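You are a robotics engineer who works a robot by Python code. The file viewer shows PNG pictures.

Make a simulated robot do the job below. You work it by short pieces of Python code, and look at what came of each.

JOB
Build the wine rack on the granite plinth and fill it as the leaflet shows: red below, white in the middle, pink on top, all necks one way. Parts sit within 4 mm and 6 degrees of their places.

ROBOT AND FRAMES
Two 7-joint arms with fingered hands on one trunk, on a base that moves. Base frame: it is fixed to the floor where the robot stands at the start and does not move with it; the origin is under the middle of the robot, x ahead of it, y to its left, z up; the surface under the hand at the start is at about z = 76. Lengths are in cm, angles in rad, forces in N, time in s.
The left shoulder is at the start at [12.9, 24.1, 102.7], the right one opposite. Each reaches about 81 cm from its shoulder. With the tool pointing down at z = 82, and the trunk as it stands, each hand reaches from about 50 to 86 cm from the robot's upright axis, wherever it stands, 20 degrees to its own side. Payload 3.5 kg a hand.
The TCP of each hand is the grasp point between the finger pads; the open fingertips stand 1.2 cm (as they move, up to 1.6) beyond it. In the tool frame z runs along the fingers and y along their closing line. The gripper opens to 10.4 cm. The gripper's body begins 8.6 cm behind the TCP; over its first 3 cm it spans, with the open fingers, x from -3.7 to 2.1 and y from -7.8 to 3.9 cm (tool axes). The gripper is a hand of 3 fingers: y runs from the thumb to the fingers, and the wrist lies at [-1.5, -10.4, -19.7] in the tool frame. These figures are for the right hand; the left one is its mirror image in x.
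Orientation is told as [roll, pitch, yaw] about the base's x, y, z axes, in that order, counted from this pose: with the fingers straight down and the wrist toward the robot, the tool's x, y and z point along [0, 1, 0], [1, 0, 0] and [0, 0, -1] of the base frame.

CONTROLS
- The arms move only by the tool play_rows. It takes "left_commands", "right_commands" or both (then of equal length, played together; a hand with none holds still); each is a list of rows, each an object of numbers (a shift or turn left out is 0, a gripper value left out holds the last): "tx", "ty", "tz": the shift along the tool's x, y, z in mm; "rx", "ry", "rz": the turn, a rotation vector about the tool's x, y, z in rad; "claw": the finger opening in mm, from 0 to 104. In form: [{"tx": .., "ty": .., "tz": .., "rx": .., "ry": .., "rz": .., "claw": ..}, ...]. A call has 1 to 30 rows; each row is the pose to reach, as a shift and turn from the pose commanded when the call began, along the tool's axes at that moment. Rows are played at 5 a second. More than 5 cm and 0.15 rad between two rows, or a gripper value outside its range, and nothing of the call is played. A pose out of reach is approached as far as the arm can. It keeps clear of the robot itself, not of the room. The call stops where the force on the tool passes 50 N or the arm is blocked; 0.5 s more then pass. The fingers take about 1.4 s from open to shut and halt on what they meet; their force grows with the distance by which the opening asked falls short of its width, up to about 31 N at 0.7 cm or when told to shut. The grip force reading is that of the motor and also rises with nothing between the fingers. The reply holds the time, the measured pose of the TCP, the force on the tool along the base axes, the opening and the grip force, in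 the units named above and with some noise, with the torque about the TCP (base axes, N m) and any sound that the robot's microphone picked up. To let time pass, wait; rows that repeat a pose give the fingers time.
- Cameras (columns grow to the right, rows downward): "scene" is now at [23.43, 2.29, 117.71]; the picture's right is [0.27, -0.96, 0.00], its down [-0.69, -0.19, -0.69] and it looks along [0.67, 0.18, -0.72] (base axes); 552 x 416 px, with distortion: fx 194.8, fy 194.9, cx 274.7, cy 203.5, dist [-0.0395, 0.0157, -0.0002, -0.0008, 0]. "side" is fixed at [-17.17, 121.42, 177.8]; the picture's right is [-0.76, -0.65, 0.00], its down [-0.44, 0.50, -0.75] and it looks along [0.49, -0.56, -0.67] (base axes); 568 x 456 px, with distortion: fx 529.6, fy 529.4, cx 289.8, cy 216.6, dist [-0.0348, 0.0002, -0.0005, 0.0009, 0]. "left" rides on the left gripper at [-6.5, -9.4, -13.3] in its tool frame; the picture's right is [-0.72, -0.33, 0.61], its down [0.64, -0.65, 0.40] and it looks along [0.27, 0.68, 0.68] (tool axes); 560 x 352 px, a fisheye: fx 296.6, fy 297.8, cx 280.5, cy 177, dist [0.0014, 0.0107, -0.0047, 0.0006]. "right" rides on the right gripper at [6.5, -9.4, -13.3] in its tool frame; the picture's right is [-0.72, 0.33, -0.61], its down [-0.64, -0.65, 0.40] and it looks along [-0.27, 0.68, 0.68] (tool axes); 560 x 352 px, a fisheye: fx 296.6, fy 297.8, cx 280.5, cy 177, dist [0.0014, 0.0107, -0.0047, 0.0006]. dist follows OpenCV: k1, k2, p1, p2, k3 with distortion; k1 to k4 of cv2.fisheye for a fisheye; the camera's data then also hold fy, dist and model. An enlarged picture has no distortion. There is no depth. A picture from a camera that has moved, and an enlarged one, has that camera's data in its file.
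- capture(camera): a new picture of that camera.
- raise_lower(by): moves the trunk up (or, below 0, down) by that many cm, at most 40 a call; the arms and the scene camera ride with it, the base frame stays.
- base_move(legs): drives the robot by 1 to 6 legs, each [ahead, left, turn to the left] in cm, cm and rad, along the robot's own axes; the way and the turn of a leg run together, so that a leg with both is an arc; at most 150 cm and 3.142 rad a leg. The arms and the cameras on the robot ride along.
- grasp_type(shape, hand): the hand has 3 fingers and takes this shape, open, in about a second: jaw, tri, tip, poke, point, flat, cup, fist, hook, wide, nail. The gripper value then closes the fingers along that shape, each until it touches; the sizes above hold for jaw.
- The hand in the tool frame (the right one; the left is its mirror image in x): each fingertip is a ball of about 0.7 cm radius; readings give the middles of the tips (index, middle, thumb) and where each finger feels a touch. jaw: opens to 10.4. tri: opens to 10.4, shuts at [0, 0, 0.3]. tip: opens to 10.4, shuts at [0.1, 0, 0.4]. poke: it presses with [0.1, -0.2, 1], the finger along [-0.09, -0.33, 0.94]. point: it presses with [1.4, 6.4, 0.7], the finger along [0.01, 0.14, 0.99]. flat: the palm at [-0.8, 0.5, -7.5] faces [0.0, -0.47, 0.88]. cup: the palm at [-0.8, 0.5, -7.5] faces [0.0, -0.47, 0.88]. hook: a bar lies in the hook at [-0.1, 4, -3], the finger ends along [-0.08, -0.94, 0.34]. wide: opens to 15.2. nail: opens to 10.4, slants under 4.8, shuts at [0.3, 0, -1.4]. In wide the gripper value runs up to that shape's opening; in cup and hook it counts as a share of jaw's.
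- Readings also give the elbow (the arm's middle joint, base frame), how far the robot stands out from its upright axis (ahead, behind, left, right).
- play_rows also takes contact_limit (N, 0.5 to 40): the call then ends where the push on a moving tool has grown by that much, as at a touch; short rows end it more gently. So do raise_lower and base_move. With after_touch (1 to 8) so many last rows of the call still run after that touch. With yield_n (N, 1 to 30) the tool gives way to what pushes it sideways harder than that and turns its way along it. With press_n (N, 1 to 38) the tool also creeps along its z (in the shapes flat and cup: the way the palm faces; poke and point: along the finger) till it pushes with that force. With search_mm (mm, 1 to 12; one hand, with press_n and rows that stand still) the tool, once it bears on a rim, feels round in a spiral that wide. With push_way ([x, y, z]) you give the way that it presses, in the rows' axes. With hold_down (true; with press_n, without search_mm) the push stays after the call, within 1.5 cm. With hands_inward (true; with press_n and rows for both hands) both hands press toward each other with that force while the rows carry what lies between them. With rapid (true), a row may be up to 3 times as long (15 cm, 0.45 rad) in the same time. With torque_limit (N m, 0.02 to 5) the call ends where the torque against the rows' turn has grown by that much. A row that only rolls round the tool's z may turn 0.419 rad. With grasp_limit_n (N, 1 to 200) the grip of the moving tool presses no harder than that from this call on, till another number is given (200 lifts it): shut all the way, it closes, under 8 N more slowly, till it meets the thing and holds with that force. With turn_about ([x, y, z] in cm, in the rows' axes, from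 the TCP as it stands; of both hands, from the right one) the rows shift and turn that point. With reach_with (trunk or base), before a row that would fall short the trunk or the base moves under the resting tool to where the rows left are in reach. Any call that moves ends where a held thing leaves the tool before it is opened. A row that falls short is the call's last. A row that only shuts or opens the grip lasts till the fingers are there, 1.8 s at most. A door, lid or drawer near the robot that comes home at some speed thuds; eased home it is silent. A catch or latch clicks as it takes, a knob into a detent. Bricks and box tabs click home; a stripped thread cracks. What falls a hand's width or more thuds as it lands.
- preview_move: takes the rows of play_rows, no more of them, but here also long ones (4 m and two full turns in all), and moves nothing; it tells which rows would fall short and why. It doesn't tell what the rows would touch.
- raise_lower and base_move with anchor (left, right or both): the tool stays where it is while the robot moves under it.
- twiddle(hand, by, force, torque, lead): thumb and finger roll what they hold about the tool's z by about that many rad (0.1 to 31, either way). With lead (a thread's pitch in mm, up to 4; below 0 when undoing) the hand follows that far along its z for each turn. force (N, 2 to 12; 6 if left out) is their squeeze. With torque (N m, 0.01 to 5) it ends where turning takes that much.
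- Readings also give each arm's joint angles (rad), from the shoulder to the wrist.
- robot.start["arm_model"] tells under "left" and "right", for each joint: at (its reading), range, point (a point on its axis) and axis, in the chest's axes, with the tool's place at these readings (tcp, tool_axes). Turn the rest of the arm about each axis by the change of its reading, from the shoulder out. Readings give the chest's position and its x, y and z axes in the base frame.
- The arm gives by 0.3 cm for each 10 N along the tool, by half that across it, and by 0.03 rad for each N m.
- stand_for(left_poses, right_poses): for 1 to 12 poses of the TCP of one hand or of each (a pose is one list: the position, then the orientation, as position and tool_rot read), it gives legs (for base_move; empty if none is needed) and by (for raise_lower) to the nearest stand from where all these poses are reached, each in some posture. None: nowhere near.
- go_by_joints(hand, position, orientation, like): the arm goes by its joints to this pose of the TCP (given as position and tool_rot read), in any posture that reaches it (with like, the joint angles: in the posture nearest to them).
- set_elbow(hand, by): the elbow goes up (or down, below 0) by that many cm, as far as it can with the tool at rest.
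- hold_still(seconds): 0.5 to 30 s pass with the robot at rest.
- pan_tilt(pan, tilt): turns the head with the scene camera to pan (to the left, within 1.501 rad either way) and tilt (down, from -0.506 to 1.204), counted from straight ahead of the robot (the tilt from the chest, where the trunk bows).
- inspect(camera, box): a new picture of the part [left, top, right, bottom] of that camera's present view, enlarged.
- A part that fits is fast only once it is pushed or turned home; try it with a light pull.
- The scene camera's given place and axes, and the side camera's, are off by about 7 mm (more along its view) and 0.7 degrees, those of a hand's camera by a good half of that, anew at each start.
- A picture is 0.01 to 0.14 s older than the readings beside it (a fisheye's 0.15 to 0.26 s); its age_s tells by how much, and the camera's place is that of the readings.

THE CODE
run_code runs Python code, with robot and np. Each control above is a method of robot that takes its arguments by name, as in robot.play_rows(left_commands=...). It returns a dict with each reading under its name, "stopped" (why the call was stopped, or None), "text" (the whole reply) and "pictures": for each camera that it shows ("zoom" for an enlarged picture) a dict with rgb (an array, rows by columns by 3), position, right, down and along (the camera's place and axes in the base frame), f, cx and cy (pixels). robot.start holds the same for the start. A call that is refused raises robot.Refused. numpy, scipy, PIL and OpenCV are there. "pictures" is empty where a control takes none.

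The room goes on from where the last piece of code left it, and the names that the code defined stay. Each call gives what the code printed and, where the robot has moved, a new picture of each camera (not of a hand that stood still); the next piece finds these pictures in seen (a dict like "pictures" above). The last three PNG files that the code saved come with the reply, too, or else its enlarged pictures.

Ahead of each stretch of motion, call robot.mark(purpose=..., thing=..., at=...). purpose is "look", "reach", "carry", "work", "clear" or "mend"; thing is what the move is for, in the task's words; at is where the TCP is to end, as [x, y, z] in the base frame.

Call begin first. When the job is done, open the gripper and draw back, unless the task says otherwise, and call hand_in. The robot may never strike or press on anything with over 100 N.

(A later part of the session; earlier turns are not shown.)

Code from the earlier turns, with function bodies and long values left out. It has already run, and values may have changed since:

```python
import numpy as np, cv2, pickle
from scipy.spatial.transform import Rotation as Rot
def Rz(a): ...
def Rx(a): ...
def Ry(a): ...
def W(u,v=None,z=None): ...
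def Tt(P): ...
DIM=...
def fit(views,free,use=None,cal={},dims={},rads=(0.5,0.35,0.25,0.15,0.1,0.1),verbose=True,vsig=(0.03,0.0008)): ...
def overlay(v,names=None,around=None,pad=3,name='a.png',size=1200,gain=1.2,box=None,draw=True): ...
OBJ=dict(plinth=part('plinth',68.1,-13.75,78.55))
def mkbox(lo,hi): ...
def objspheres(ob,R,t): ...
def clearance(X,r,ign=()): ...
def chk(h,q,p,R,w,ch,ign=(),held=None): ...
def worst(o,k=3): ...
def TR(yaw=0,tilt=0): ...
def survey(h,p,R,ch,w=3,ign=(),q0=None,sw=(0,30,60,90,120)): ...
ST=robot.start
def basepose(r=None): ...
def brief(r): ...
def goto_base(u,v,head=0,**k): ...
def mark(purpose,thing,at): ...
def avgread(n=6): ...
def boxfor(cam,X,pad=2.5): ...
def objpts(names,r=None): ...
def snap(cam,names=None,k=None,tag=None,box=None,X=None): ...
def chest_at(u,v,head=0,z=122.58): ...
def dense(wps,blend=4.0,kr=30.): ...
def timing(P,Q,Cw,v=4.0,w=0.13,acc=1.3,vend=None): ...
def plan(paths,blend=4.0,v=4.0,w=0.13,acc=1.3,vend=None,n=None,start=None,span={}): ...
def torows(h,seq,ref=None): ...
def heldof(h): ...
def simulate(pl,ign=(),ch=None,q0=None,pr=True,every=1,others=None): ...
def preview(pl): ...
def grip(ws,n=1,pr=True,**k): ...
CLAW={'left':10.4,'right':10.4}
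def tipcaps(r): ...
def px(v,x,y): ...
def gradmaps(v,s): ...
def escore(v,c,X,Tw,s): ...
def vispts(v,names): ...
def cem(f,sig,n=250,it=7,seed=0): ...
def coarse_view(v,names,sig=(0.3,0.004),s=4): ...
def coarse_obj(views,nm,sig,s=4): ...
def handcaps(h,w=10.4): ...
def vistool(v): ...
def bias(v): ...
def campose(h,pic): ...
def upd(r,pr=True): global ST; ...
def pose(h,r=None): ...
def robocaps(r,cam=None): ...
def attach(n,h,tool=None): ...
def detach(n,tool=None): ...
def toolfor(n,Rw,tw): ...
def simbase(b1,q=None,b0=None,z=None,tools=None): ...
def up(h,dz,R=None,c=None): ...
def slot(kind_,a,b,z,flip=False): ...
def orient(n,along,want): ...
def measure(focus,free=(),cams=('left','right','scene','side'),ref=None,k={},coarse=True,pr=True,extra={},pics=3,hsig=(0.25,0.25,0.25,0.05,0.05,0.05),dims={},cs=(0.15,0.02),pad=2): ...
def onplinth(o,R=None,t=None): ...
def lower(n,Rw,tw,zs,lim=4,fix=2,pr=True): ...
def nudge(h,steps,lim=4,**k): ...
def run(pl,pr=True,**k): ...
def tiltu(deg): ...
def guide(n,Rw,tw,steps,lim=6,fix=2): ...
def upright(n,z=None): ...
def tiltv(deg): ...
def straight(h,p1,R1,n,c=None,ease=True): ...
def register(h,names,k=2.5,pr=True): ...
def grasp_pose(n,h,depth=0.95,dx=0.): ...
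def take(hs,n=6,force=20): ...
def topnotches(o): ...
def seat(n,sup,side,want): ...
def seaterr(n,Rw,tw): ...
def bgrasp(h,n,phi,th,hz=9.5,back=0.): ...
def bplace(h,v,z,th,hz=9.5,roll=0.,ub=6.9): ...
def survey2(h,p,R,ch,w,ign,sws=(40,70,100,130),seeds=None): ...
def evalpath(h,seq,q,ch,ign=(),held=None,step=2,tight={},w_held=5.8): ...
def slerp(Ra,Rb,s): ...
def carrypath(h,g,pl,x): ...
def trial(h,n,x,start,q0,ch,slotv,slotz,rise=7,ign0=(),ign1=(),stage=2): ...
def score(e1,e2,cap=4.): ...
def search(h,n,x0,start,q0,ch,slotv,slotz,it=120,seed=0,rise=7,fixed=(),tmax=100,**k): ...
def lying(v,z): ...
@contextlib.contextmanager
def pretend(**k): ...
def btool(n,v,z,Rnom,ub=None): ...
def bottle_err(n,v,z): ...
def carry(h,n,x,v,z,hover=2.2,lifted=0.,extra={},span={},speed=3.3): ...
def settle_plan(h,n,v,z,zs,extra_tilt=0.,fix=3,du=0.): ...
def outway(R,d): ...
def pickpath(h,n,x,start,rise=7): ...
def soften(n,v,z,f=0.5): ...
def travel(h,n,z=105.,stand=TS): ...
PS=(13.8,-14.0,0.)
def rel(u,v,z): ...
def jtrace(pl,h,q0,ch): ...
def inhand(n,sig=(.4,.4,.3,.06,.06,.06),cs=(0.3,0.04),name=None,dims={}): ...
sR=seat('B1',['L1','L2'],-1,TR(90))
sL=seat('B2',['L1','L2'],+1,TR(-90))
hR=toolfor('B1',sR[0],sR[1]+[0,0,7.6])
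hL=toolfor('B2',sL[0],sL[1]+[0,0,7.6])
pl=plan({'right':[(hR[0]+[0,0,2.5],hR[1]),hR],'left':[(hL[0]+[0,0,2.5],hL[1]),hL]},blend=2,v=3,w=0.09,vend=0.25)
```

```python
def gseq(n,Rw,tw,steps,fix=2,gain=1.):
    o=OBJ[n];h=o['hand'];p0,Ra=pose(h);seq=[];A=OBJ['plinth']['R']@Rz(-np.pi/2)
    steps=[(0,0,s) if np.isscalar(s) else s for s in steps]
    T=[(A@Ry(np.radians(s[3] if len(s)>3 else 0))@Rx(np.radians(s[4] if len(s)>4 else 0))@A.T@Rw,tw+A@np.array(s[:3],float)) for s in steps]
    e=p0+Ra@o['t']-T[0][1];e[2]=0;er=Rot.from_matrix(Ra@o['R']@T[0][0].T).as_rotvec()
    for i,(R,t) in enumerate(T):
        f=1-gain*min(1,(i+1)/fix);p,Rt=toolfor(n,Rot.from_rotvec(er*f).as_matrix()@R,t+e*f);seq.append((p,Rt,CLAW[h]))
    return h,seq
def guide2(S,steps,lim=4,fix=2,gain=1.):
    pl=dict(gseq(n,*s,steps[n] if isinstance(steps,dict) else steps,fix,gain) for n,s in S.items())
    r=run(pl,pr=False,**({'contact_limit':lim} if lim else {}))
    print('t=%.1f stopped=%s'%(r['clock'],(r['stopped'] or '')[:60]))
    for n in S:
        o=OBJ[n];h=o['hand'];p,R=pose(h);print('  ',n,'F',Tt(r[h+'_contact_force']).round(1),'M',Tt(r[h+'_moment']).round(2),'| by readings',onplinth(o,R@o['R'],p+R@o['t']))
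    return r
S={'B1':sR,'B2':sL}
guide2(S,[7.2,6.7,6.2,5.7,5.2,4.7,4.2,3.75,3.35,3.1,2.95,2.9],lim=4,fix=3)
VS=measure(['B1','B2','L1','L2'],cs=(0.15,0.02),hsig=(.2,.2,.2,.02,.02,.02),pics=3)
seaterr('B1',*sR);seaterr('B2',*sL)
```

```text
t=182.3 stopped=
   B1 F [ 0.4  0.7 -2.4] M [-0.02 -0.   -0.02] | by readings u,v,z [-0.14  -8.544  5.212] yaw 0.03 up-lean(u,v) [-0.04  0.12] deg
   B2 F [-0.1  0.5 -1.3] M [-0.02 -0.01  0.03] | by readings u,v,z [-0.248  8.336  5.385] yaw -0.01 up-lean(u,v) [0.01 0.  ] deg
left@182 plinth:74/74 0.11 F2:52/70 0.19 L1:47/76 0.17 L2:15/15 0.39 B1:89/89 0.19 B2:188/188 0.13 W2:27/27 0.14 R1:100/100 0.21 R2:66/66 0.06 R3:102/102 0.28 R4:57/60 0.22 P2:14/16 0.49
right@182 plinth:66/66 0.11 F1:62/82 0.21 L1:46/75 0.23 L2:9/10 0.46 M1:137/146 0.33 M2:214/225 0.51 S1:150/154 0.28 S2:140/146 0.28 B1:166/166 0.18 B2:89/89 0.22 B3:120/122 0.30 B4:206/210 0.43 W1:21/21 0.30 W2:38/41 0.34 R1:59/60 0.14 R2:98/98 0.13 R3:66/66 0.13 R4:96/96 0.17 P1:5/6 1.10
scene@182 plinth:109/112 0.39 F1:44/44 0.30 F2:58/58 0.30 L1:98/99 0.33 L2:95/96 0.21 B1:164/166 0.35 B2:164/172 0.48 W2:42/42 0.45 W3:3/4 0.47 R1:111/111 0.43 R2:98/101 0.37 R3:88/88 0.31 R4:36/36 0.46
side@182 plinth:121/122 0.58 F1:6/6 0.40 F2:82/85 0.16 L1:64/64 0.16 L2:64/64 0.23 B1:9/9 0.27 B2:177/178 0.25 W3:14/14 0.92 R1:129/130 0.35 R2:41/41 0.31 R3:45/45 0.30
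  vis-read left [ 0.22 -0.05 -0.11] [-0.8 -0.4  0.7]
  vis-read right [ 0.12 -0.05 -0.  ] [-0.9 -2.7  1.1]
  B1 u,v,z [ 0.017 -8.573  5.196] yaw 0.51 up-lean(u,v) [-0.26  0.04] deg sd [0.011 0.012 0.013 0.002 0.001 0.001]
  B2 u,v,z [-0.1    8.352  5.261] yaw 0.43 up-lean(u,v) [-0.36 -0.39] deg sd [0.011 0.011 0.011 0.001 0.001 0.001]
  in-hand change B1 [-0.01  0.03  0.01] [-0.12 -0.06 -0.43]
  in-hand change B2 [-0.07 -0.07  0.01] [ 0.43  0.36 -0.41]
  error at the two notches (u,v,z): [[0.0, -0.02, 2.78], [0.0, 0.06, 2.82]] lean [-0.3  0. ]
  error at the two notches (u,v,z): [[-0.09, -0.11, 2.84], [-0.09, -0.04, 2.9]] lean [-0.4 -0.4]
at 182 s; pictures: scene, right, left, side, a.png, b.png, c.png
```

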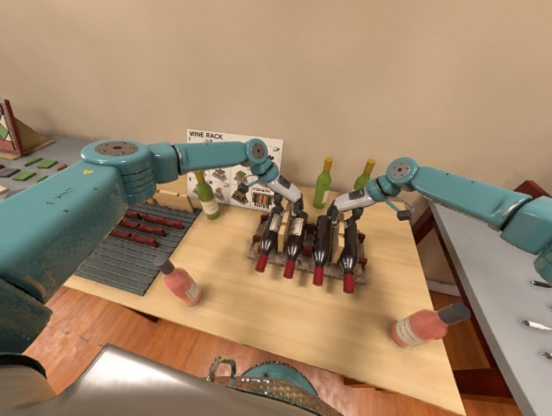

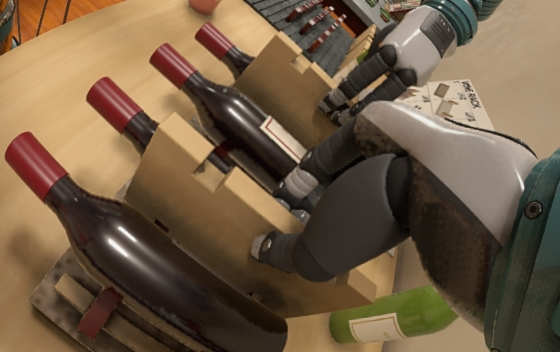

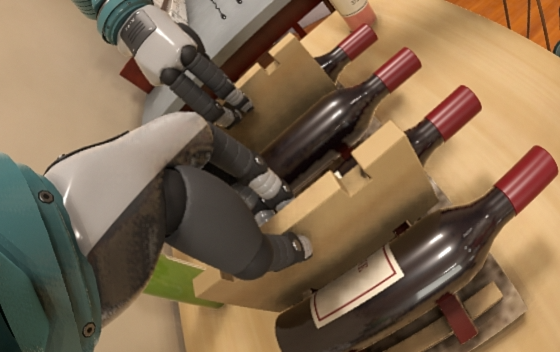

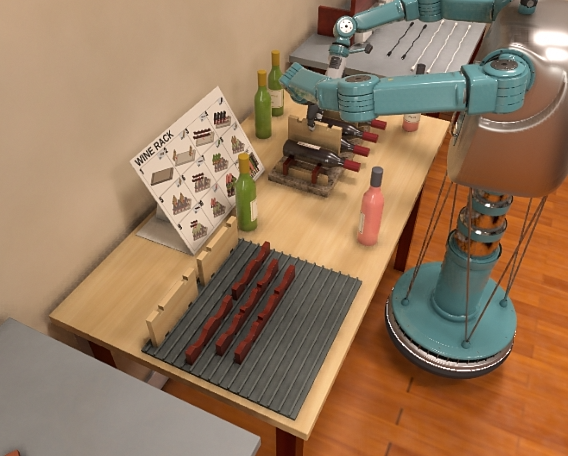

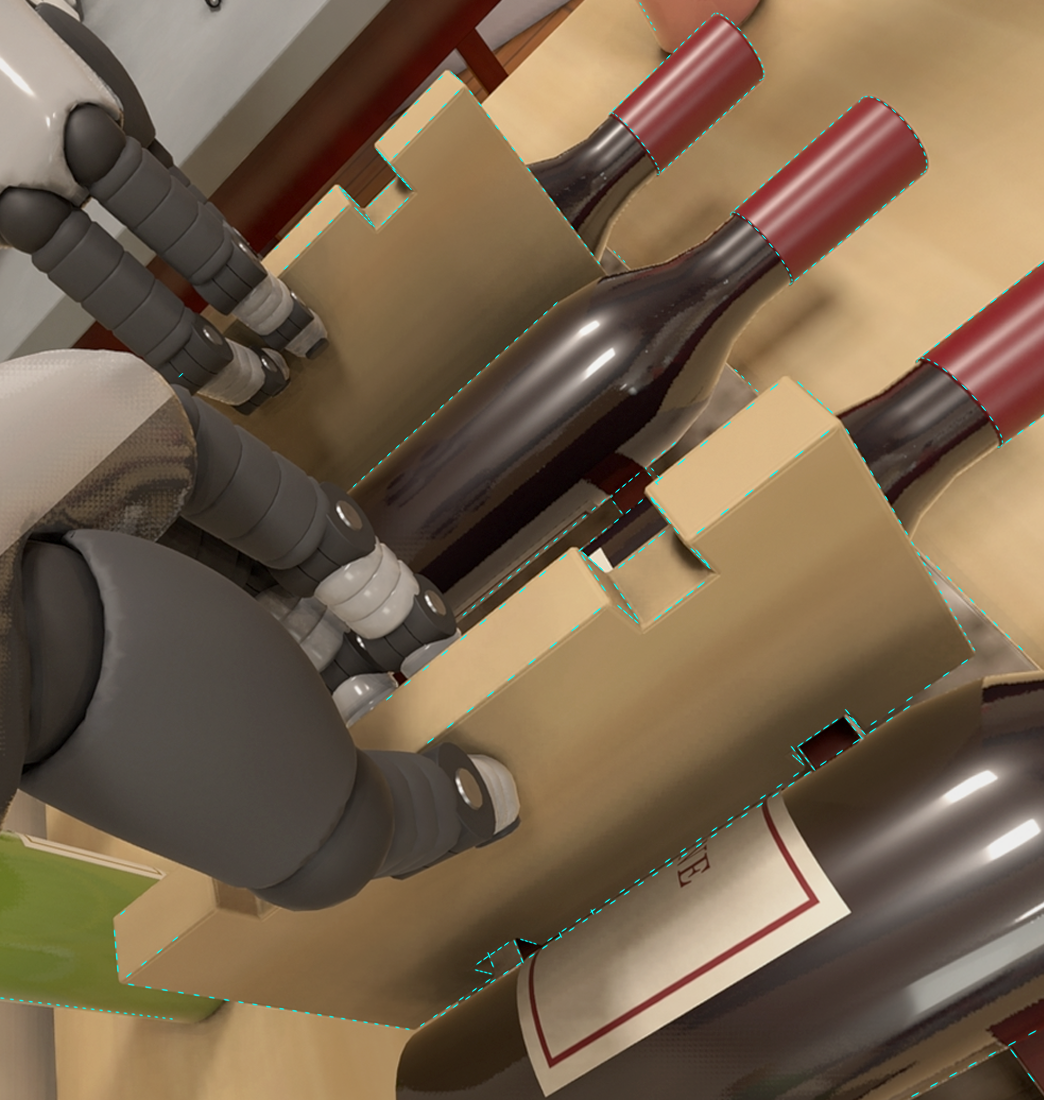

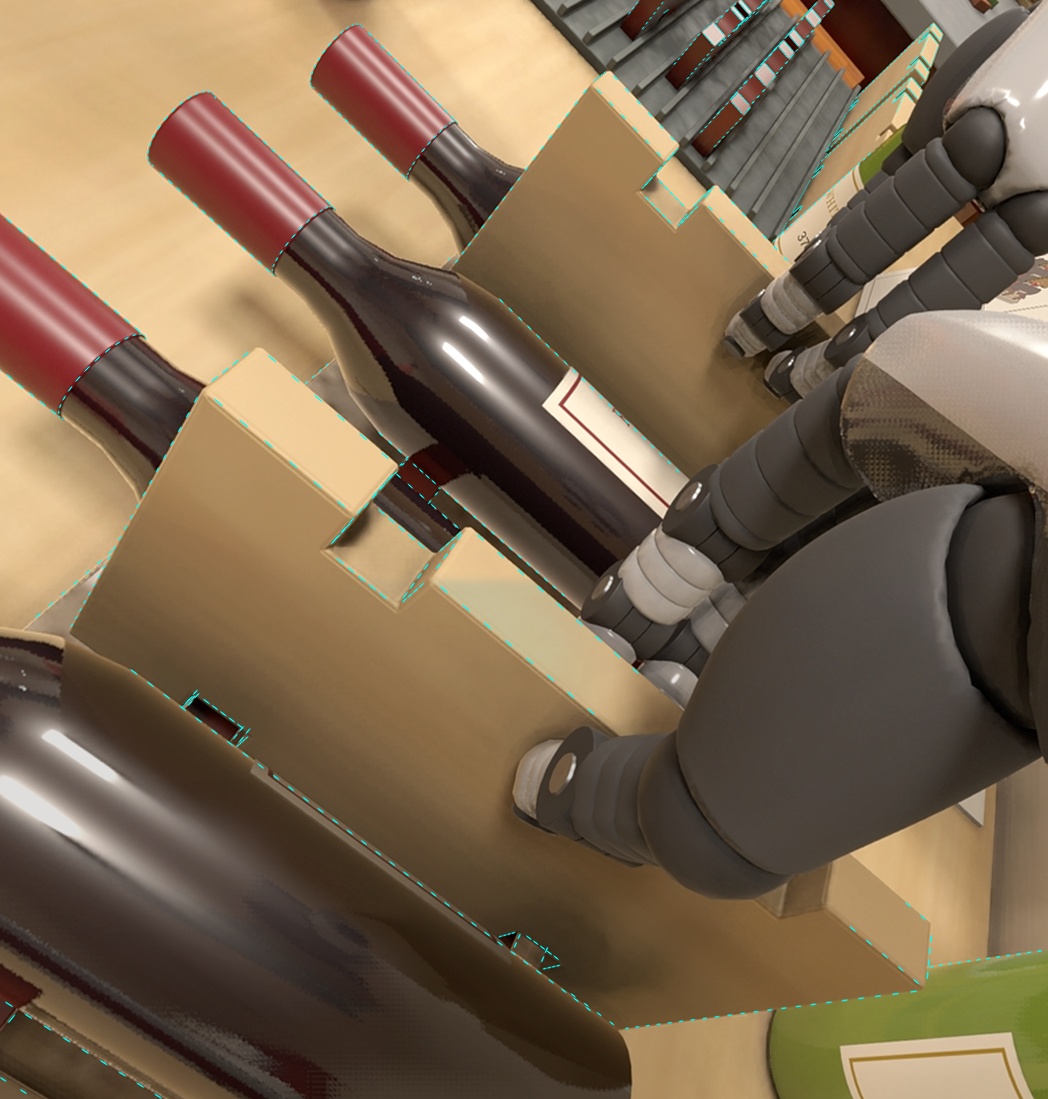

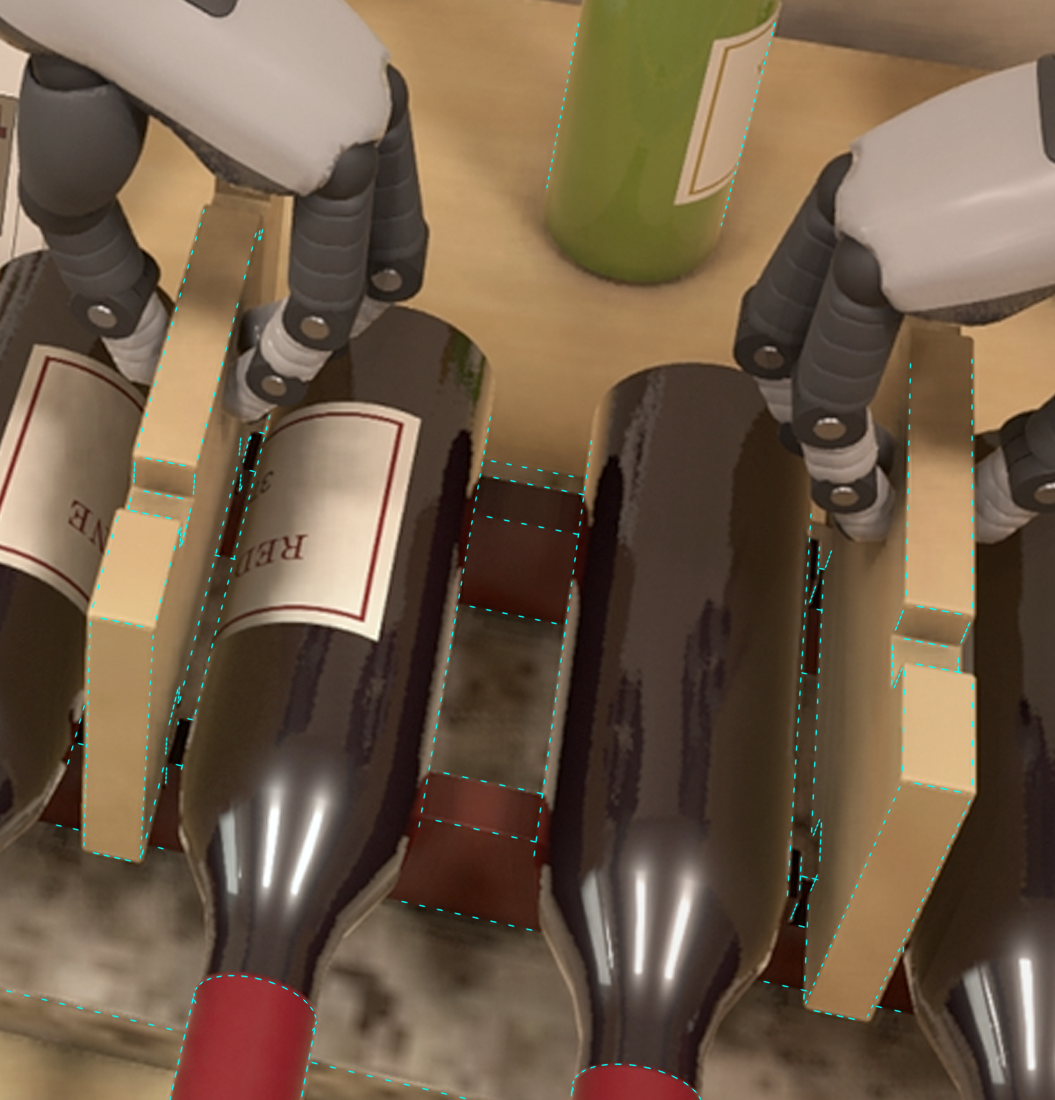

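```python
guide2(S,[2.55,2.2,1.9,1.65,1.5,1.48],lim=4,fix=2,gain=0.75)
VS=measure(['B1','B2','L1','L2'],cs=(0.1,0.01),hsig=(.15,.15,.15,.015,.015,.015),pics=0)
seaterr('B1',*sR);seaterr('B2',*sL)
```

```text
t=183.7 stopped=
   B1 F [-0.2 -0.5 -1.8] M [ 0.02 -0.01 -0.01] | by readings u,v,z [-0.237 -8.577  4.036] yaw 0.33 up-lean(u,v) [ 0.43 -0.31] deg
   B2 F [-0.7 -0.9 -1.4] M [ 0.01 -0.04 -0.03] | by readings u,v,z [-0.299  8.4    3.777] yaw -0.05 up-lean(u,v) [-0.06  0.07] deg
left@184 plinth:74/74 0.10 F2:52/70 0.22 L1:39/71 0.09 L2:5/5 0.04 B1:84/85 0.11 B2:121/121 0.14 W2:22/22 0.24 R1:103/103 0.12 R2:77/77 0.07 R3:100/100 0.19 R4:60/60 0.24 P2:13/14 0.73
right@184 plinth:61/61 0.12 F1:58/77 0.20 L1:38/65 0.13 L2:4/4 0.41 M1:53/56 0.23 M2:190/204 0.54 S1:150/154 0.26 S2:139/146 0.24 B1:124/124 0.20 B2:85/85 0.30 B3:125/130 0.27 B4:207/209 0.44 W1:19/19 0.20 W2:29/34 0.31 R1:60/60 0.14 R2:96/96 0.11 R3:76/76 0.16 R4:94/94 0.13
scene@184 plinth:110/112 0.37 F1:44/44 0.29 F2:58/58 0.34 L1:98/100 0.31 L2:81/82 0.18 B1:162/165 0.27 B2:164/165 0.38 W2:33/34 0.48 W3:4/4 0.65 R1:109/109 0.41 R2:99/100 0.36 R3:84/85 0.34 R4:37/37 0.46
side@184 plinth:118/121 0.52 F1:6/6 0.33 F2:78/85 0.11 L1:64/64 0.20 L2:64/64 0.30 B1:3/3 0.42 B2:145/149 0.16 W3:7/7 0.76 R1:129/130 0.40 R2:41/41 0.32 R3:21/21 0.21
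  vis-read left [0.27 0.08 0.12] [0.7 0.8 2.6]
  vis-read right [ 0.15  0.04 -0.09] [0.2 0.  2.6]
  B1 u,v,z [-0.061 -8.516  3.97 ] yaw 0.60 up-lean(u,v) [ 0.34 -0.55] deg sd [0.015 0.015 0.014 0.002 0.002 0.001]
  B2 u,v,z [-0.026  8.429  3.913] yaw 0.20 up-lean(u,v) [0.01 0.33] deg sd [0.013 0.016 0.012 0.002 0.002 0.001]
  in-hand change B1 [-0.03  0.02 -0.03] [-0.22 -0.1  -0.12]
  in-hand change B2 [ 0.01  0.06 -0.01] [-0.31 -0.03 -0.1 ]
  error at the two notches (u,v,z): [[-0.07, 0.03, 1.6], [-0.07, 0.12, 1.55]] lean [ 0.3 -0.5]
  error at the two notches (u,v,z): [[-0.01, -0.01, 1.52], [-0.01, 0.01, 1.52]] lean [0.  0.3]
at 184 s; pictures: scene, right, left, side, 1303_zoom.png, 1304_zoom.png, 1305_zoom.png
```

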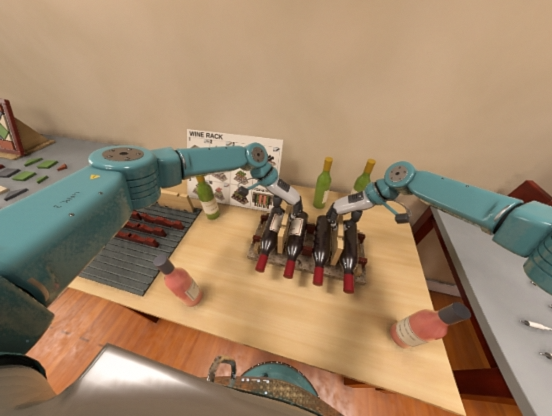

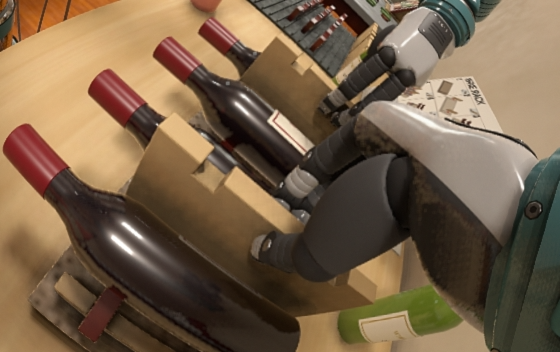

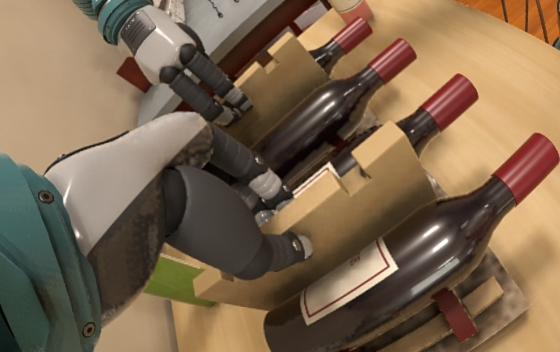

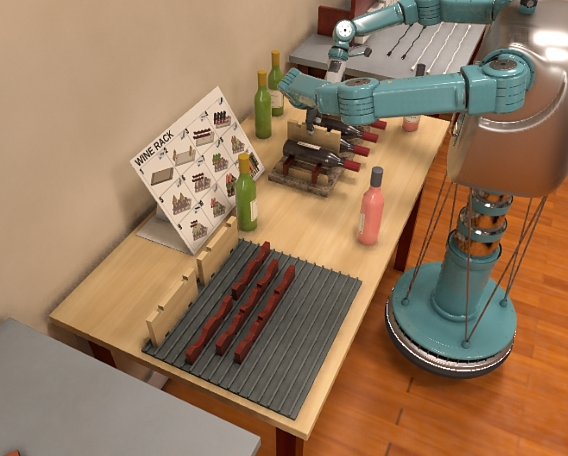

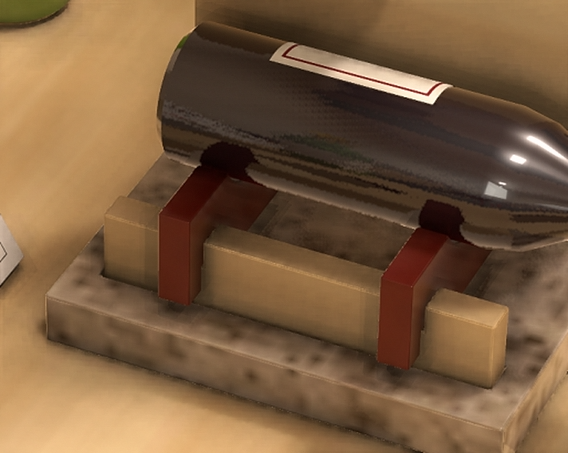

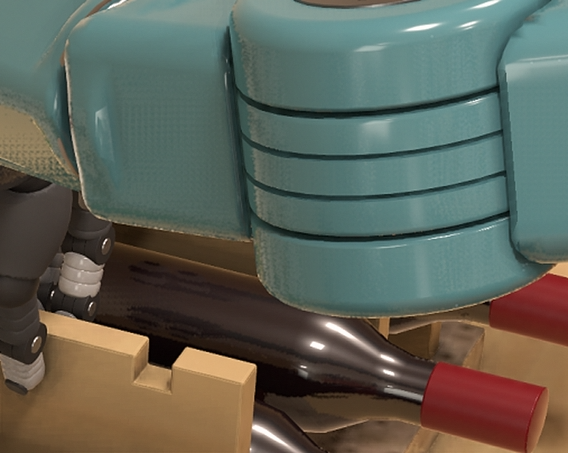

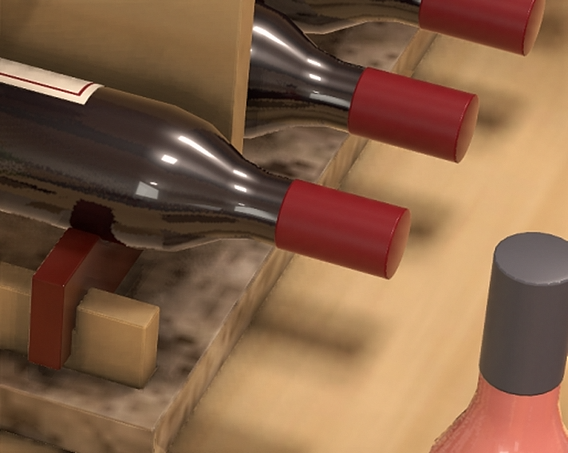

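```python
guide2(S,[1.42,1.25,1.05,0.8,0.55,0.3,0.12,0.0,-0.08],lim=4,fix=2,gain=0.7)
VS=measure(['B1','B2','L1','L2'],cs=(0.1,0.01),hsig=(.15,.15,.15,.015,.015,.015),pics=3)
seaterr('B1',*sR);seaterr('B2',*sL)
```

```text
t=185.8 stopped=
   B1 F [-0.4 -0.6  0. ] M [ 0.01  0.02 -0.01] | by readings u,v,z [-0.245 -8.577  2.552] yaw 0.05 up-lean(u,v) [0.1  0.08] deg
   B2 F [-0.6  1.   1.5] M [ 0.02 -0.01 -0.02] | by readings u,v,z [-0.258  8.334  2.453] yaw 0.19 up-lean(u,v) [-0.01  0.29] deg
left@186 plinth:69/69 0.06 F2:50/68 0.25 L1:42/66 0.14 B1:78/78 0.13 B2:114/114 0.15 W2:20/20 0.24 R1:97/97 0.19 R2:77/77 0.09 R3:100/100 0.22 R4:64/64 0.22 P2:9/9 0.75
right@186 plinth:58/58 0.08 F1:51/71 0.21 L1:42/63 0.14 M1:14/14 0.29 M2:145/160 0.53 S1:150/154 0.36 S2:138/144 0.24 B1:119/119 0.17 B2:78/82 0.27 B3:132/144 0.32 B4:207/209 0.31 W1:19/19 0.25 W2:31/33 0.36 R1:56/56 0.16 R2:95/95 0.09 R3:76/76 0.11 R4:90/90 0.17
scene@186 plinth:110/110 0.46 F1:44/44 0.33 F2:58/58 0.38 L1:95/98 0.26 L2:70/72 0.17 B1:131/135 0.31 B2:145/150 0.35 W2:24/26 0.41 W3:6/6 0.66 R1:110/110 0.44 R2:90/96 0.33 R3:80/80 0.32 R4:35/35 0.55
side@186 plinth:118/121 0.74 F1:5/5 0.70 F2:74/85 0.36 L1:64/64 0.24 L2:63/64 0.26 B2:151/153 0.17 R1:130/130 0.32 R2:56/57 0.29 R3:21/21 0.29
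  vis-read left [ 0.25  0.03 -0.05] [-0.6 -0.5 -0.1]
  vis-read right [ 0.27  0.   -0.06] [ 2.2 -0.7  1.3]
  B1 u,v,z [ 0.022 -8.564  2.471] yaw -0.05 up-lean(u,v) [0.1  0.18] deg sd [0.017 0.02  0.014 0.002 0.002 0.001]
  B2 u,v,z [0.007 8.353 2.445] yaw 0.21 up-lean(u,v) [-0.15  0.39] deg sd [0.015 0.019 0.012 0.002 0.002 0.001]
  in-hand change B1 [ 0.01 -0.01  0.02] [0.23 0.04 0.18]
  in-hand change B2 [ 0.01  0.01 -0.04] [-0.07  0.11 -0.02]
  error at the two notches (u,v,z): [[0.01, 0.04, 0.09], [0.01, 0.02, 0.07]] lean [0.1 0.2]
  error at the two notches (u,v,z): [[0.02, -0.09, 0.04], [0.02, -0.06, 0.06]] lean [-0.2  0.4]
at 186 s; pictures: scene, right, left, side, a.png, b.png, c.png
```

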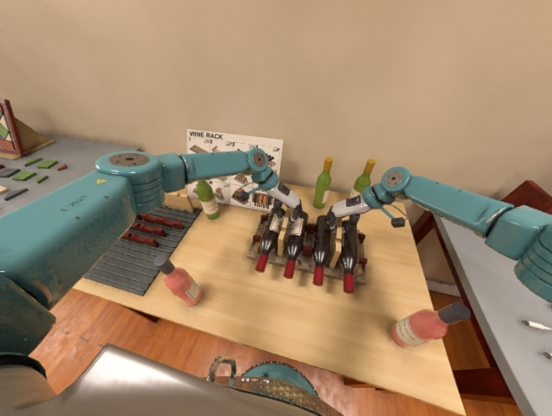

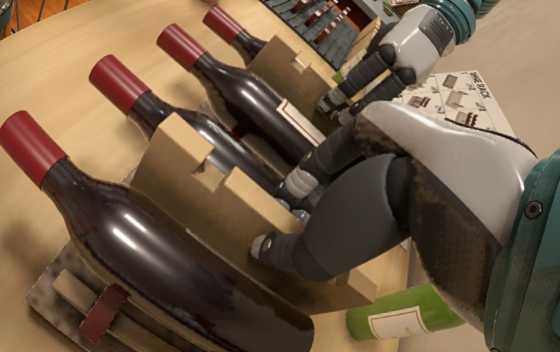

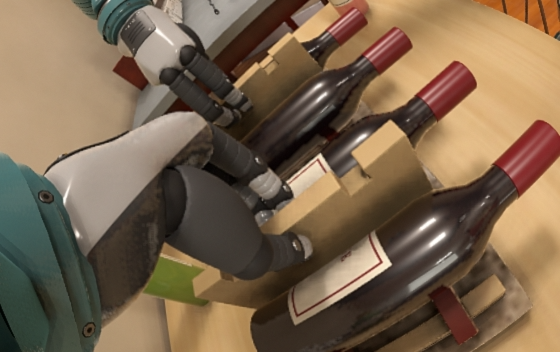

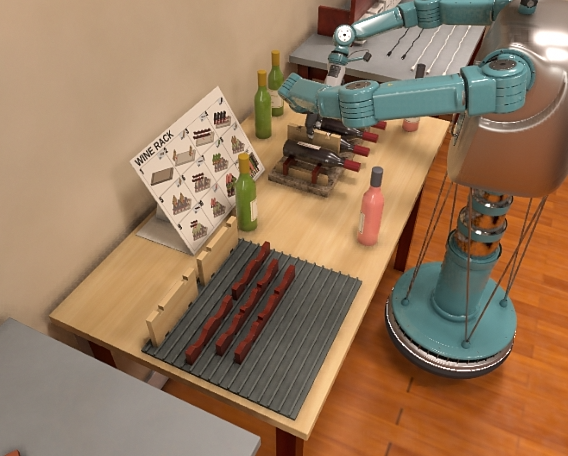

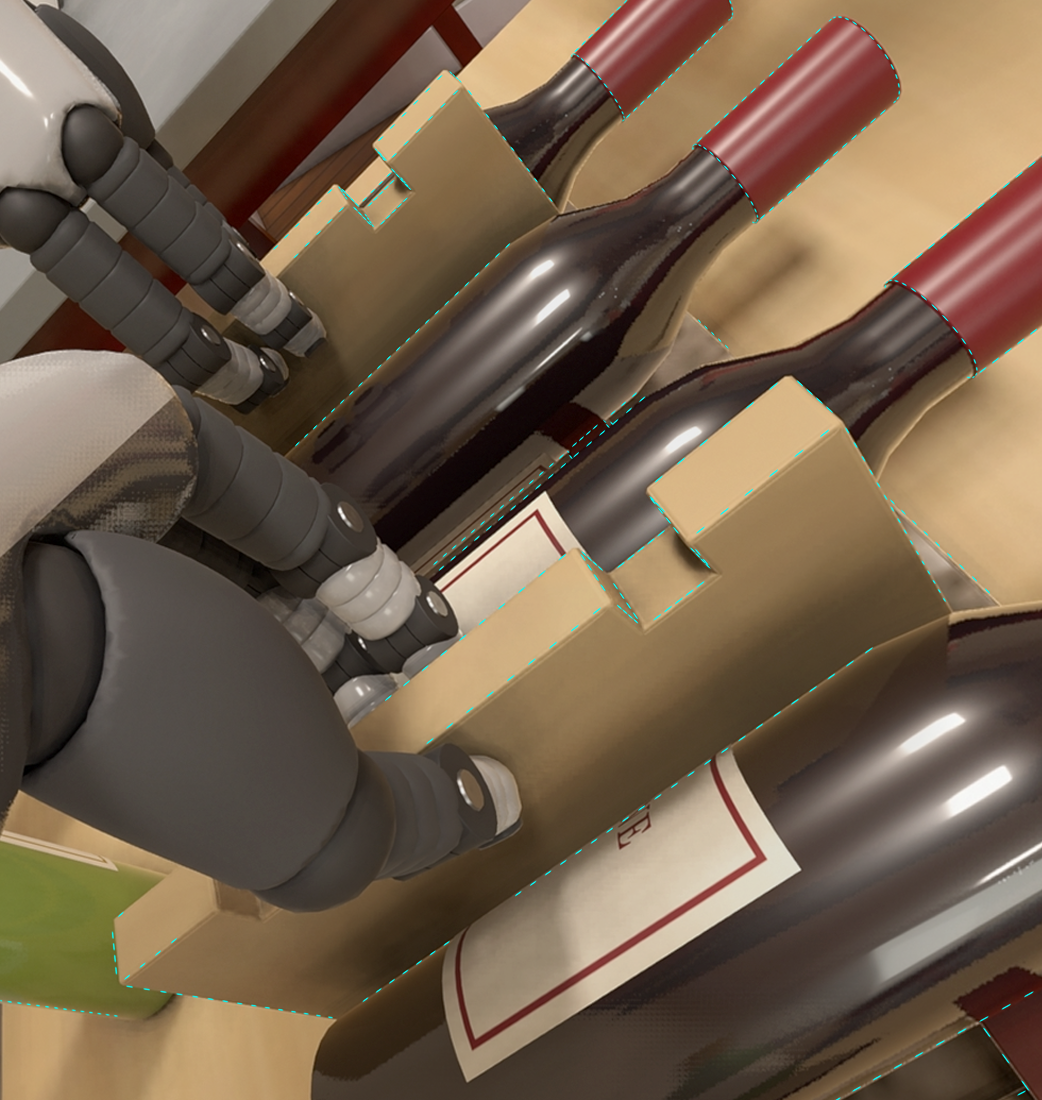

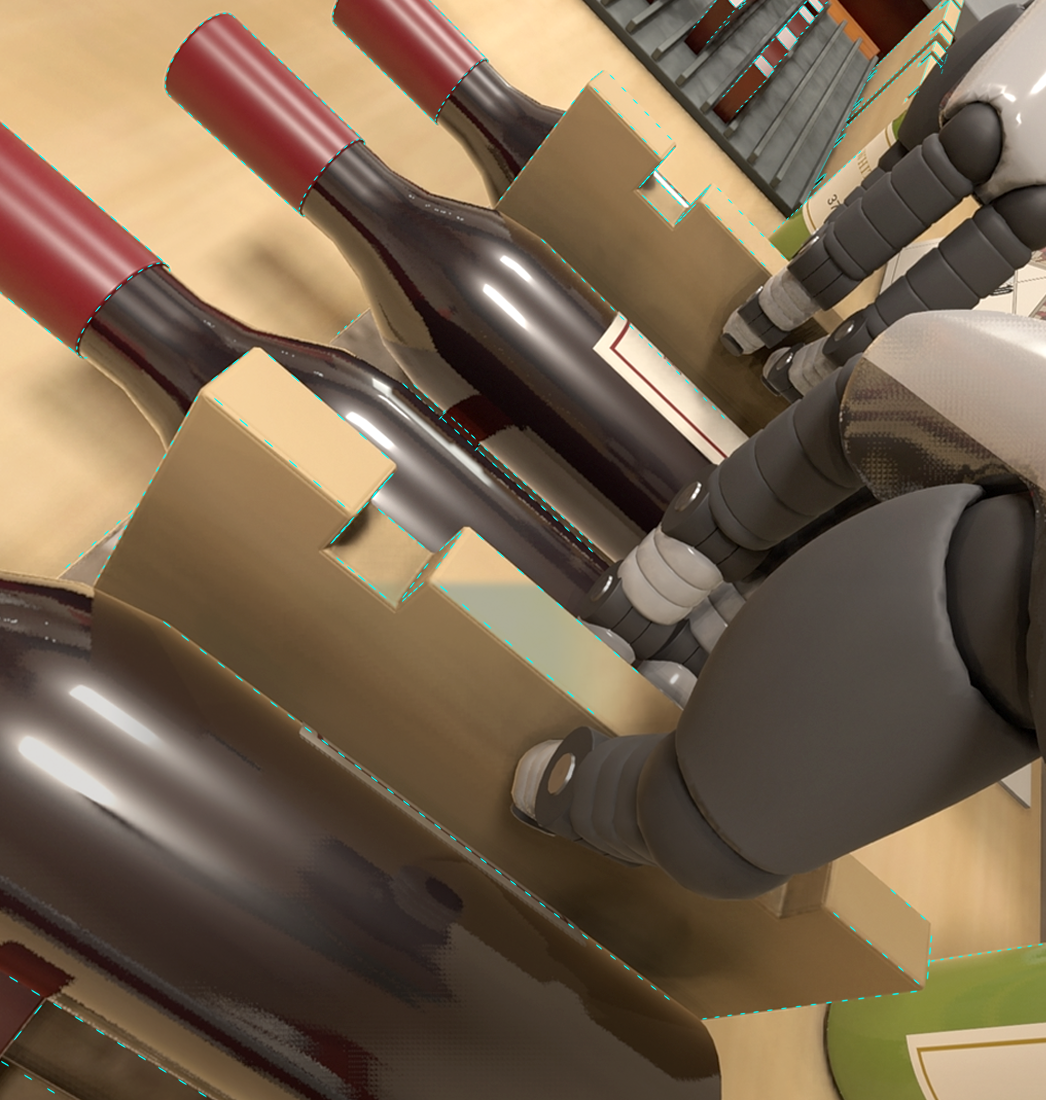

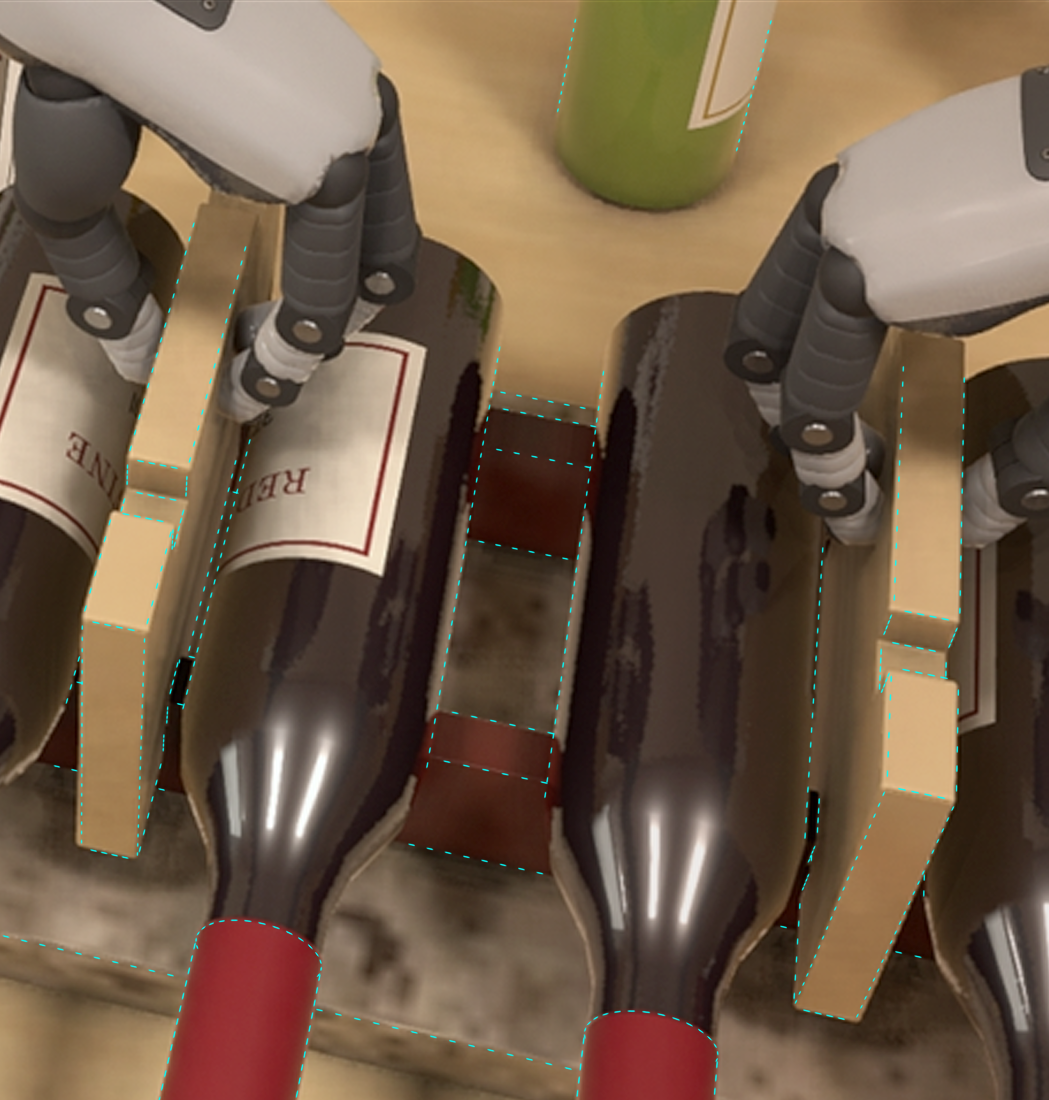

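```python
for n in('B1','B2'): detach(n);upright(n,2.44)
mark('clear','boards',pose('right')[0]+[0,0,7])
grip({'right':2.4,'left':2.4})
TS2=(13.0,48.0,0.)
def rel(u,v,z,stand): b=basepose();return W(u-stand[0]+b[0],v-stand[1]+b[1],z)
pR,RR=pose('right');pL,RL=pose('left')
pl=plan({'right':[(pR+[0,0,5],RR,2.4),(rel(58.8,48-18,97,TS2),TR(),2.2)],'left':[(pL+[0,0,5],RL,2.4),(rel(54.1,53.8,97,TS2),TR(),2.2)]},blend=3,v=3.5,w=0.10)
q,mn,er=simulate(pl);preview(pl)
ch2,tl=simbase(list(TS2),q)
g1=(W(54.1-0.08,53.82-0.1,79.0),TR());g2=(W(58.81,53.82+0.1,79.0),TR())
pl2=plan({'left':[g1]},start=tl);q2,_,_=simulate(pl2,ch=ch2,q0=q)
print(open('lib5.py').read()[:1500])
```

```text
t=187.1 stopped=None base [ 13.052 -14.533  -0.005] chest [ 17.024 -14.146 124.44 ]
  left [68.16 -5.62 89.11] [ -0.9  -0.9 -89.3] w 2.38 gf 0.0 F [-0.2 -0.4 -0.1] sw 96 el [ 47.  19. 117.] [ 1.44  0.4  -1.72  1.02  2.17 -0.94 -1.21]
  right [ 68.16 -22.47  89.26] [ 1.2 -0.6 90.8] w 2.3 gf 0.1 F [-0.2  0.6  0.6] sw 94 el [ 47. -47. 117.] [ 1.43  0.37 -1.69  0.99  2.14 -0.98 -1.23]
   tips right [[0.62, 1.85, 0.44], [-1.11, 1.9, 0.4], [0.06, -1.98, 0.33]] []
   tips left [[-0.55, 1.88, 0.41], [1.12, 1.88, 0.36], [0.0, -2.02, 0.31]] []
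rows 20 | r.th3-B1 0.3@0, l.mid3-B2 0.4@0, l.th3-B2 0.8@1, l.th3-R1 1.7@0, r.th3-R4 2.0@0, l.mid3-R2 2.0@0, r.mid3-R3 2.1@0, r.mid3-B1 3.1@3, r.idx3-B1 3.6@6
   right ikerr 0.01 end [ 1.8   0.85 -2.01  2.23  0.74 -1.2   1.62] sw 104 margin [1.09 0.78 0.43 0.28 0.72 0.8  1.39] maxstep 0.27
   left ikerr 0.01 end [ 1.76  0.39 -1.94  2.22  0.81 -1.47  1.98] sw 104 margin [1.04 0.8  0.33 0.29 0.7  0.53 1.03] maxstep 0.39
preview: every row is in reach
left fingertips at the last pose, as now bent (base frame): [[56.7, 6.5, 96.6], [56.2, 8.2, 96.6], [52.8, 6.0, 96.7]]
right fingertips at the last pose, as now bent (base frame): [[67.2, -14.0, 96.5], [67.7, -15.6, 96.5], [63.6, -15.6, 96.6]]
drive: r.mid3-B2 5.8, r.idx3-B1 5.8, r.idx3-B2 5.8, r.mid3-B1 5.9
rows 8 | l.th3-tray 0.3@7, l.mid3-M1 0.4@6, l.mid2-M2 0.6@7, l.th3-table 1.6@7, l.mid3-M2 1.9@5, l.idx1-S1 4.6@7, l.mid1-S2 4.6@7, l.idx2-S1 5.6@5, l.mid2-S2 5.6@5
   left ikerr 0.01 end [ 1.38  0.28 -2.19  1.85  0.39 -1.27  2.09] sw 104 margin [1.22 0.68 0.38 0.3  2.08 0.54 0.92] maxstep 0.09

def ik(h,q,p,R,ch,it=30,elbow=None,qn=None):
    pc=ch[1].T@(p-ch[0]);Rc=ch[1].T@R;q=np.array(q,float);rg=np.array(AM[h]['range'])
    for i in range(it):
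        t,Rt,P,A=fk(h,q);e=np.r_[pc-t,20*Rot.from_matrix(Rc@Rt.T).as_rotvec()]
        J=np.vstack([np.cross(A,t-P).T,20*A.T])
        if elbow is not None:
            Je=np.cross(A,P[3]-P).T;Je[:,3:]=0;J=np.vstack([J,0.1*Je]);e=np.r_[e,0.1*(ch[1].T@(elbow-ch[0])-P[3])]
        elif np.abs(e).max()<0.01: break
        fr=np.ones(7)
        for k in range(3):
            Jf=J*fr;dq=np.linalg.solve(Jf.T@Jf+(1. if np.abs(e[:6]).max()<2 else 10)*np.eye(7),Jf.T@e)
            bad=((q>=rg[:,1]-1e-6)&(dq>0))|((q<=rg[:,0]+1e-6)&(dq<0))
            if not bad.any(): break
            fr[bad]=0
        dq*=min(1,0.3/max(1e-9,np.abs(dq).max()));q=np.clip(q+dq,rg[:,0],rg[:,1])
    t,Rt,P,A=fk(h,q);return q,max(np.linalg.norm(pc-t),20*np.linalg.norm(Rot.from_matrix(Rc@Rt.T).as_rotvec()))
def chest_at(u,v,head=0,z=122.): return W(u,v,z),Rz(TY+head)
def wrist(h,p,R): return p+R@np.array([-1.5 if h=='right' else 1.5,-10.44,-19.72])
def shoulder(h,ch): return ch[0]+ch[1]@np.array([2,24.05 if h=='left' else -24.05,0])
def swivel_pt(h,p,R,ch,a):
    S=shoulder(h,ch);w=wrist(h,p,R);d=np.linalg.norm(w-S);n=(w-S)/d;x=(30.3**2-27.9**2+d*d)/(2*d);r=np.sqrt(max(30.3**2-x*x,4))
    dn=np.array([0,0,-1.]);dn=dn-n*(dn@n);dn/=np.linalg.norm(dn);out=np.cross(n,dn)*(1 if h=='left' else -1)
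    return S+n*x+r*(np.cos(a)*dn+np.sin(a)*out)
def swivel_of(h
at 187 s; pictures: scene, right, left, side
```

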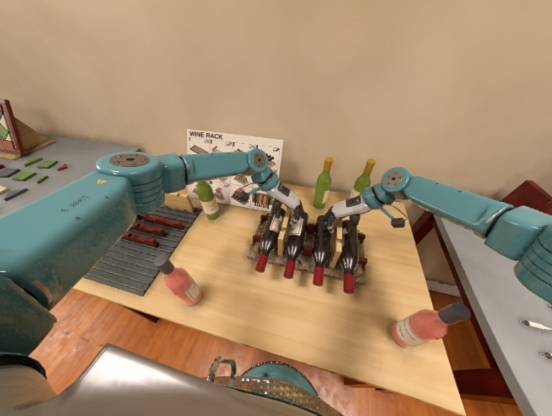

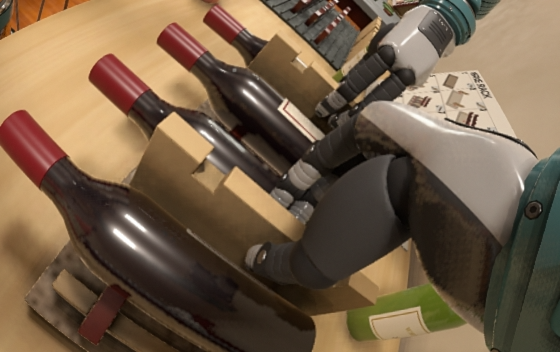

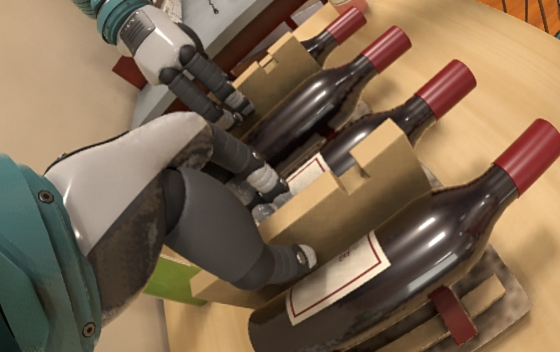

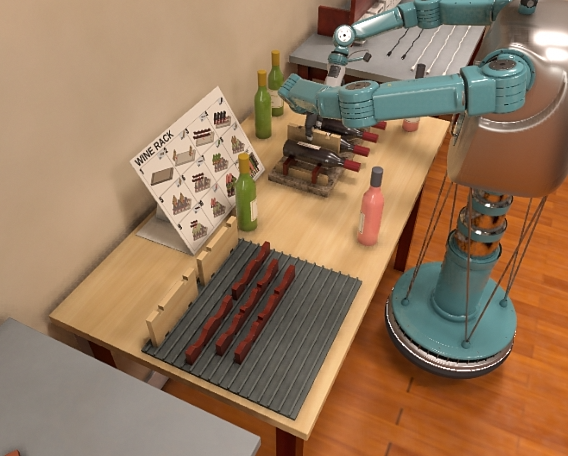

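```python
eR=rel(58.8,48-18,97,TS2);eL=rel(54.1,53.8,97,TS2)
for midu,yaw,dz in ((68,35,9),(70,40,9),(66,30,11),(68,45,12)):
    pl=plan({'right':[(pR+[0,0,5],RR),(W(midu,-26,89+dz),TR(yaw)),(eR,TR())],'left':[(pL+[0,0,5],RL),(W(midu,-3,89+dz),TR(-yaw)),(eL,TR())]},blend=4,v=3.5,w=0.10)
    print(midu,yaw,dz);q,mn,er=simulate(pl);print(mn[('l','r')])
```

```text
68 35 9
rows 20 | r.th3-B1 0.3@0, l.mid3-B2 0.4@0, l.th3-B2 0.8@1, l.th3-R1 1.7@0, r.th3-R4 2.0@0, l.mid3-R2 2.0@0, r.mid3-R3 2.1@0, r.mid3-B1 3.4@3, r.idx3-B1 5.3@8
   right ikerr 0.01 end [ 1.91  0.81 -2.14  2.23  0.75 -1.14  1.69] sw 110 margin [1.02 0.78 0.39 0.28 0.72 0.87 1.31] maxstep 0.24
   left ikerr 0.01 end [ 1.89  0.34 -2.07  2.23  0.85 -1.37  2.07] sw 113 margin [0.96 0.74 0.29 0.29 0.7  0.64 0.93] maxstep 0.28
(np.float64(6.789280584559488), 19)
70 40 9
rows 20 | r.th3-B1 0.3@0, l.mid3-B2 0.4@0, l.th3-B2 0.8@1, l.th3-R1 1.7@0, r.th3-R4 2.0@0, l.mid3-R2 2.0@0, r.mid3-R3 2.1@0, r.mid3-B1 3.5@3, l.idx3-B2 5.5@8
   right ikerr 0.01 end [ 1.94  0.8  -2.17  2.23  0.75 -1.12  1.71] sw 111 margin [0.99 0.78 0.35 0.28 0.72 0.88 1.29] maxstep 0.28
   left ikerr 0.01 end [ 1.91  0.33 -2.08  2.23  0.86 -1.35  2.08] sw 114 margin [0.95 0.73 0.27 0.29 0.7  0.65 0.92] maxstep 0.36
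(np.float64(6.789280584559484), 19)
66 30 11
rows 20 | r.th3-B1 0.3@0, l.mid3-B2 0.4@0, l.th3-B2 0.8@1, l.th3-R1 1.7@0, r.th3-R4 2.0@0, l.mid3-R2 2.0@0, r.mid3-R3 2.1@0, r.mid3-B1 3.7@3, l.idx3-R2 6.2@2
   right ikerr 0.01 end [ 1.92  0.81 -2.15  2.23  0.75 -1.14  1.69] sw 110 margin [0.98 0.78 0.41 0.28 0.72 0.87 1.31] maxstep 0.24
   left ikerr 0.01 end [ 1.9   0.34 -2.07  2.23  0.85 -1.36  2.08] sw 113 margin [0.92 0.74 0.32 0.29 0.7  0.64 0.93] maxstep 0.26
(np.float64(6.789280584559484), 19)
68 45 12
rows 20 | r.th3-B1 0.3@0, l.mid3-B2 0.4@0, l.th3-B2 0.8@1, l.th3-R1 1.7@0, r.th3-R4 2.0@0, l.mid3-R2 2.0@0, r.mid3-R3 2.1@0, r.mid3-B1 4.1@3, l.idx3-R2 6.4@2
   right ikerr 0.01 end [ 1.92  0.81 -2.15  2.23  0.75 -1.14  1.69] sw 110 margin [0.96 0.78 0.39 0.28 0.72 0.87 1.31] maxstep 0.26
   left ikerr 0.01 end [ 1.9   0.33 -2.08  2.22  0.85 -1.36  2.08] sw 114 margin [0.89 0.73 0.31 0.29 0.7  0.65 0.92] maxstep 0.36
(np.float64(6.789280584559484), 19)
at 187 s; pictures: none, as the robot has not moved
```

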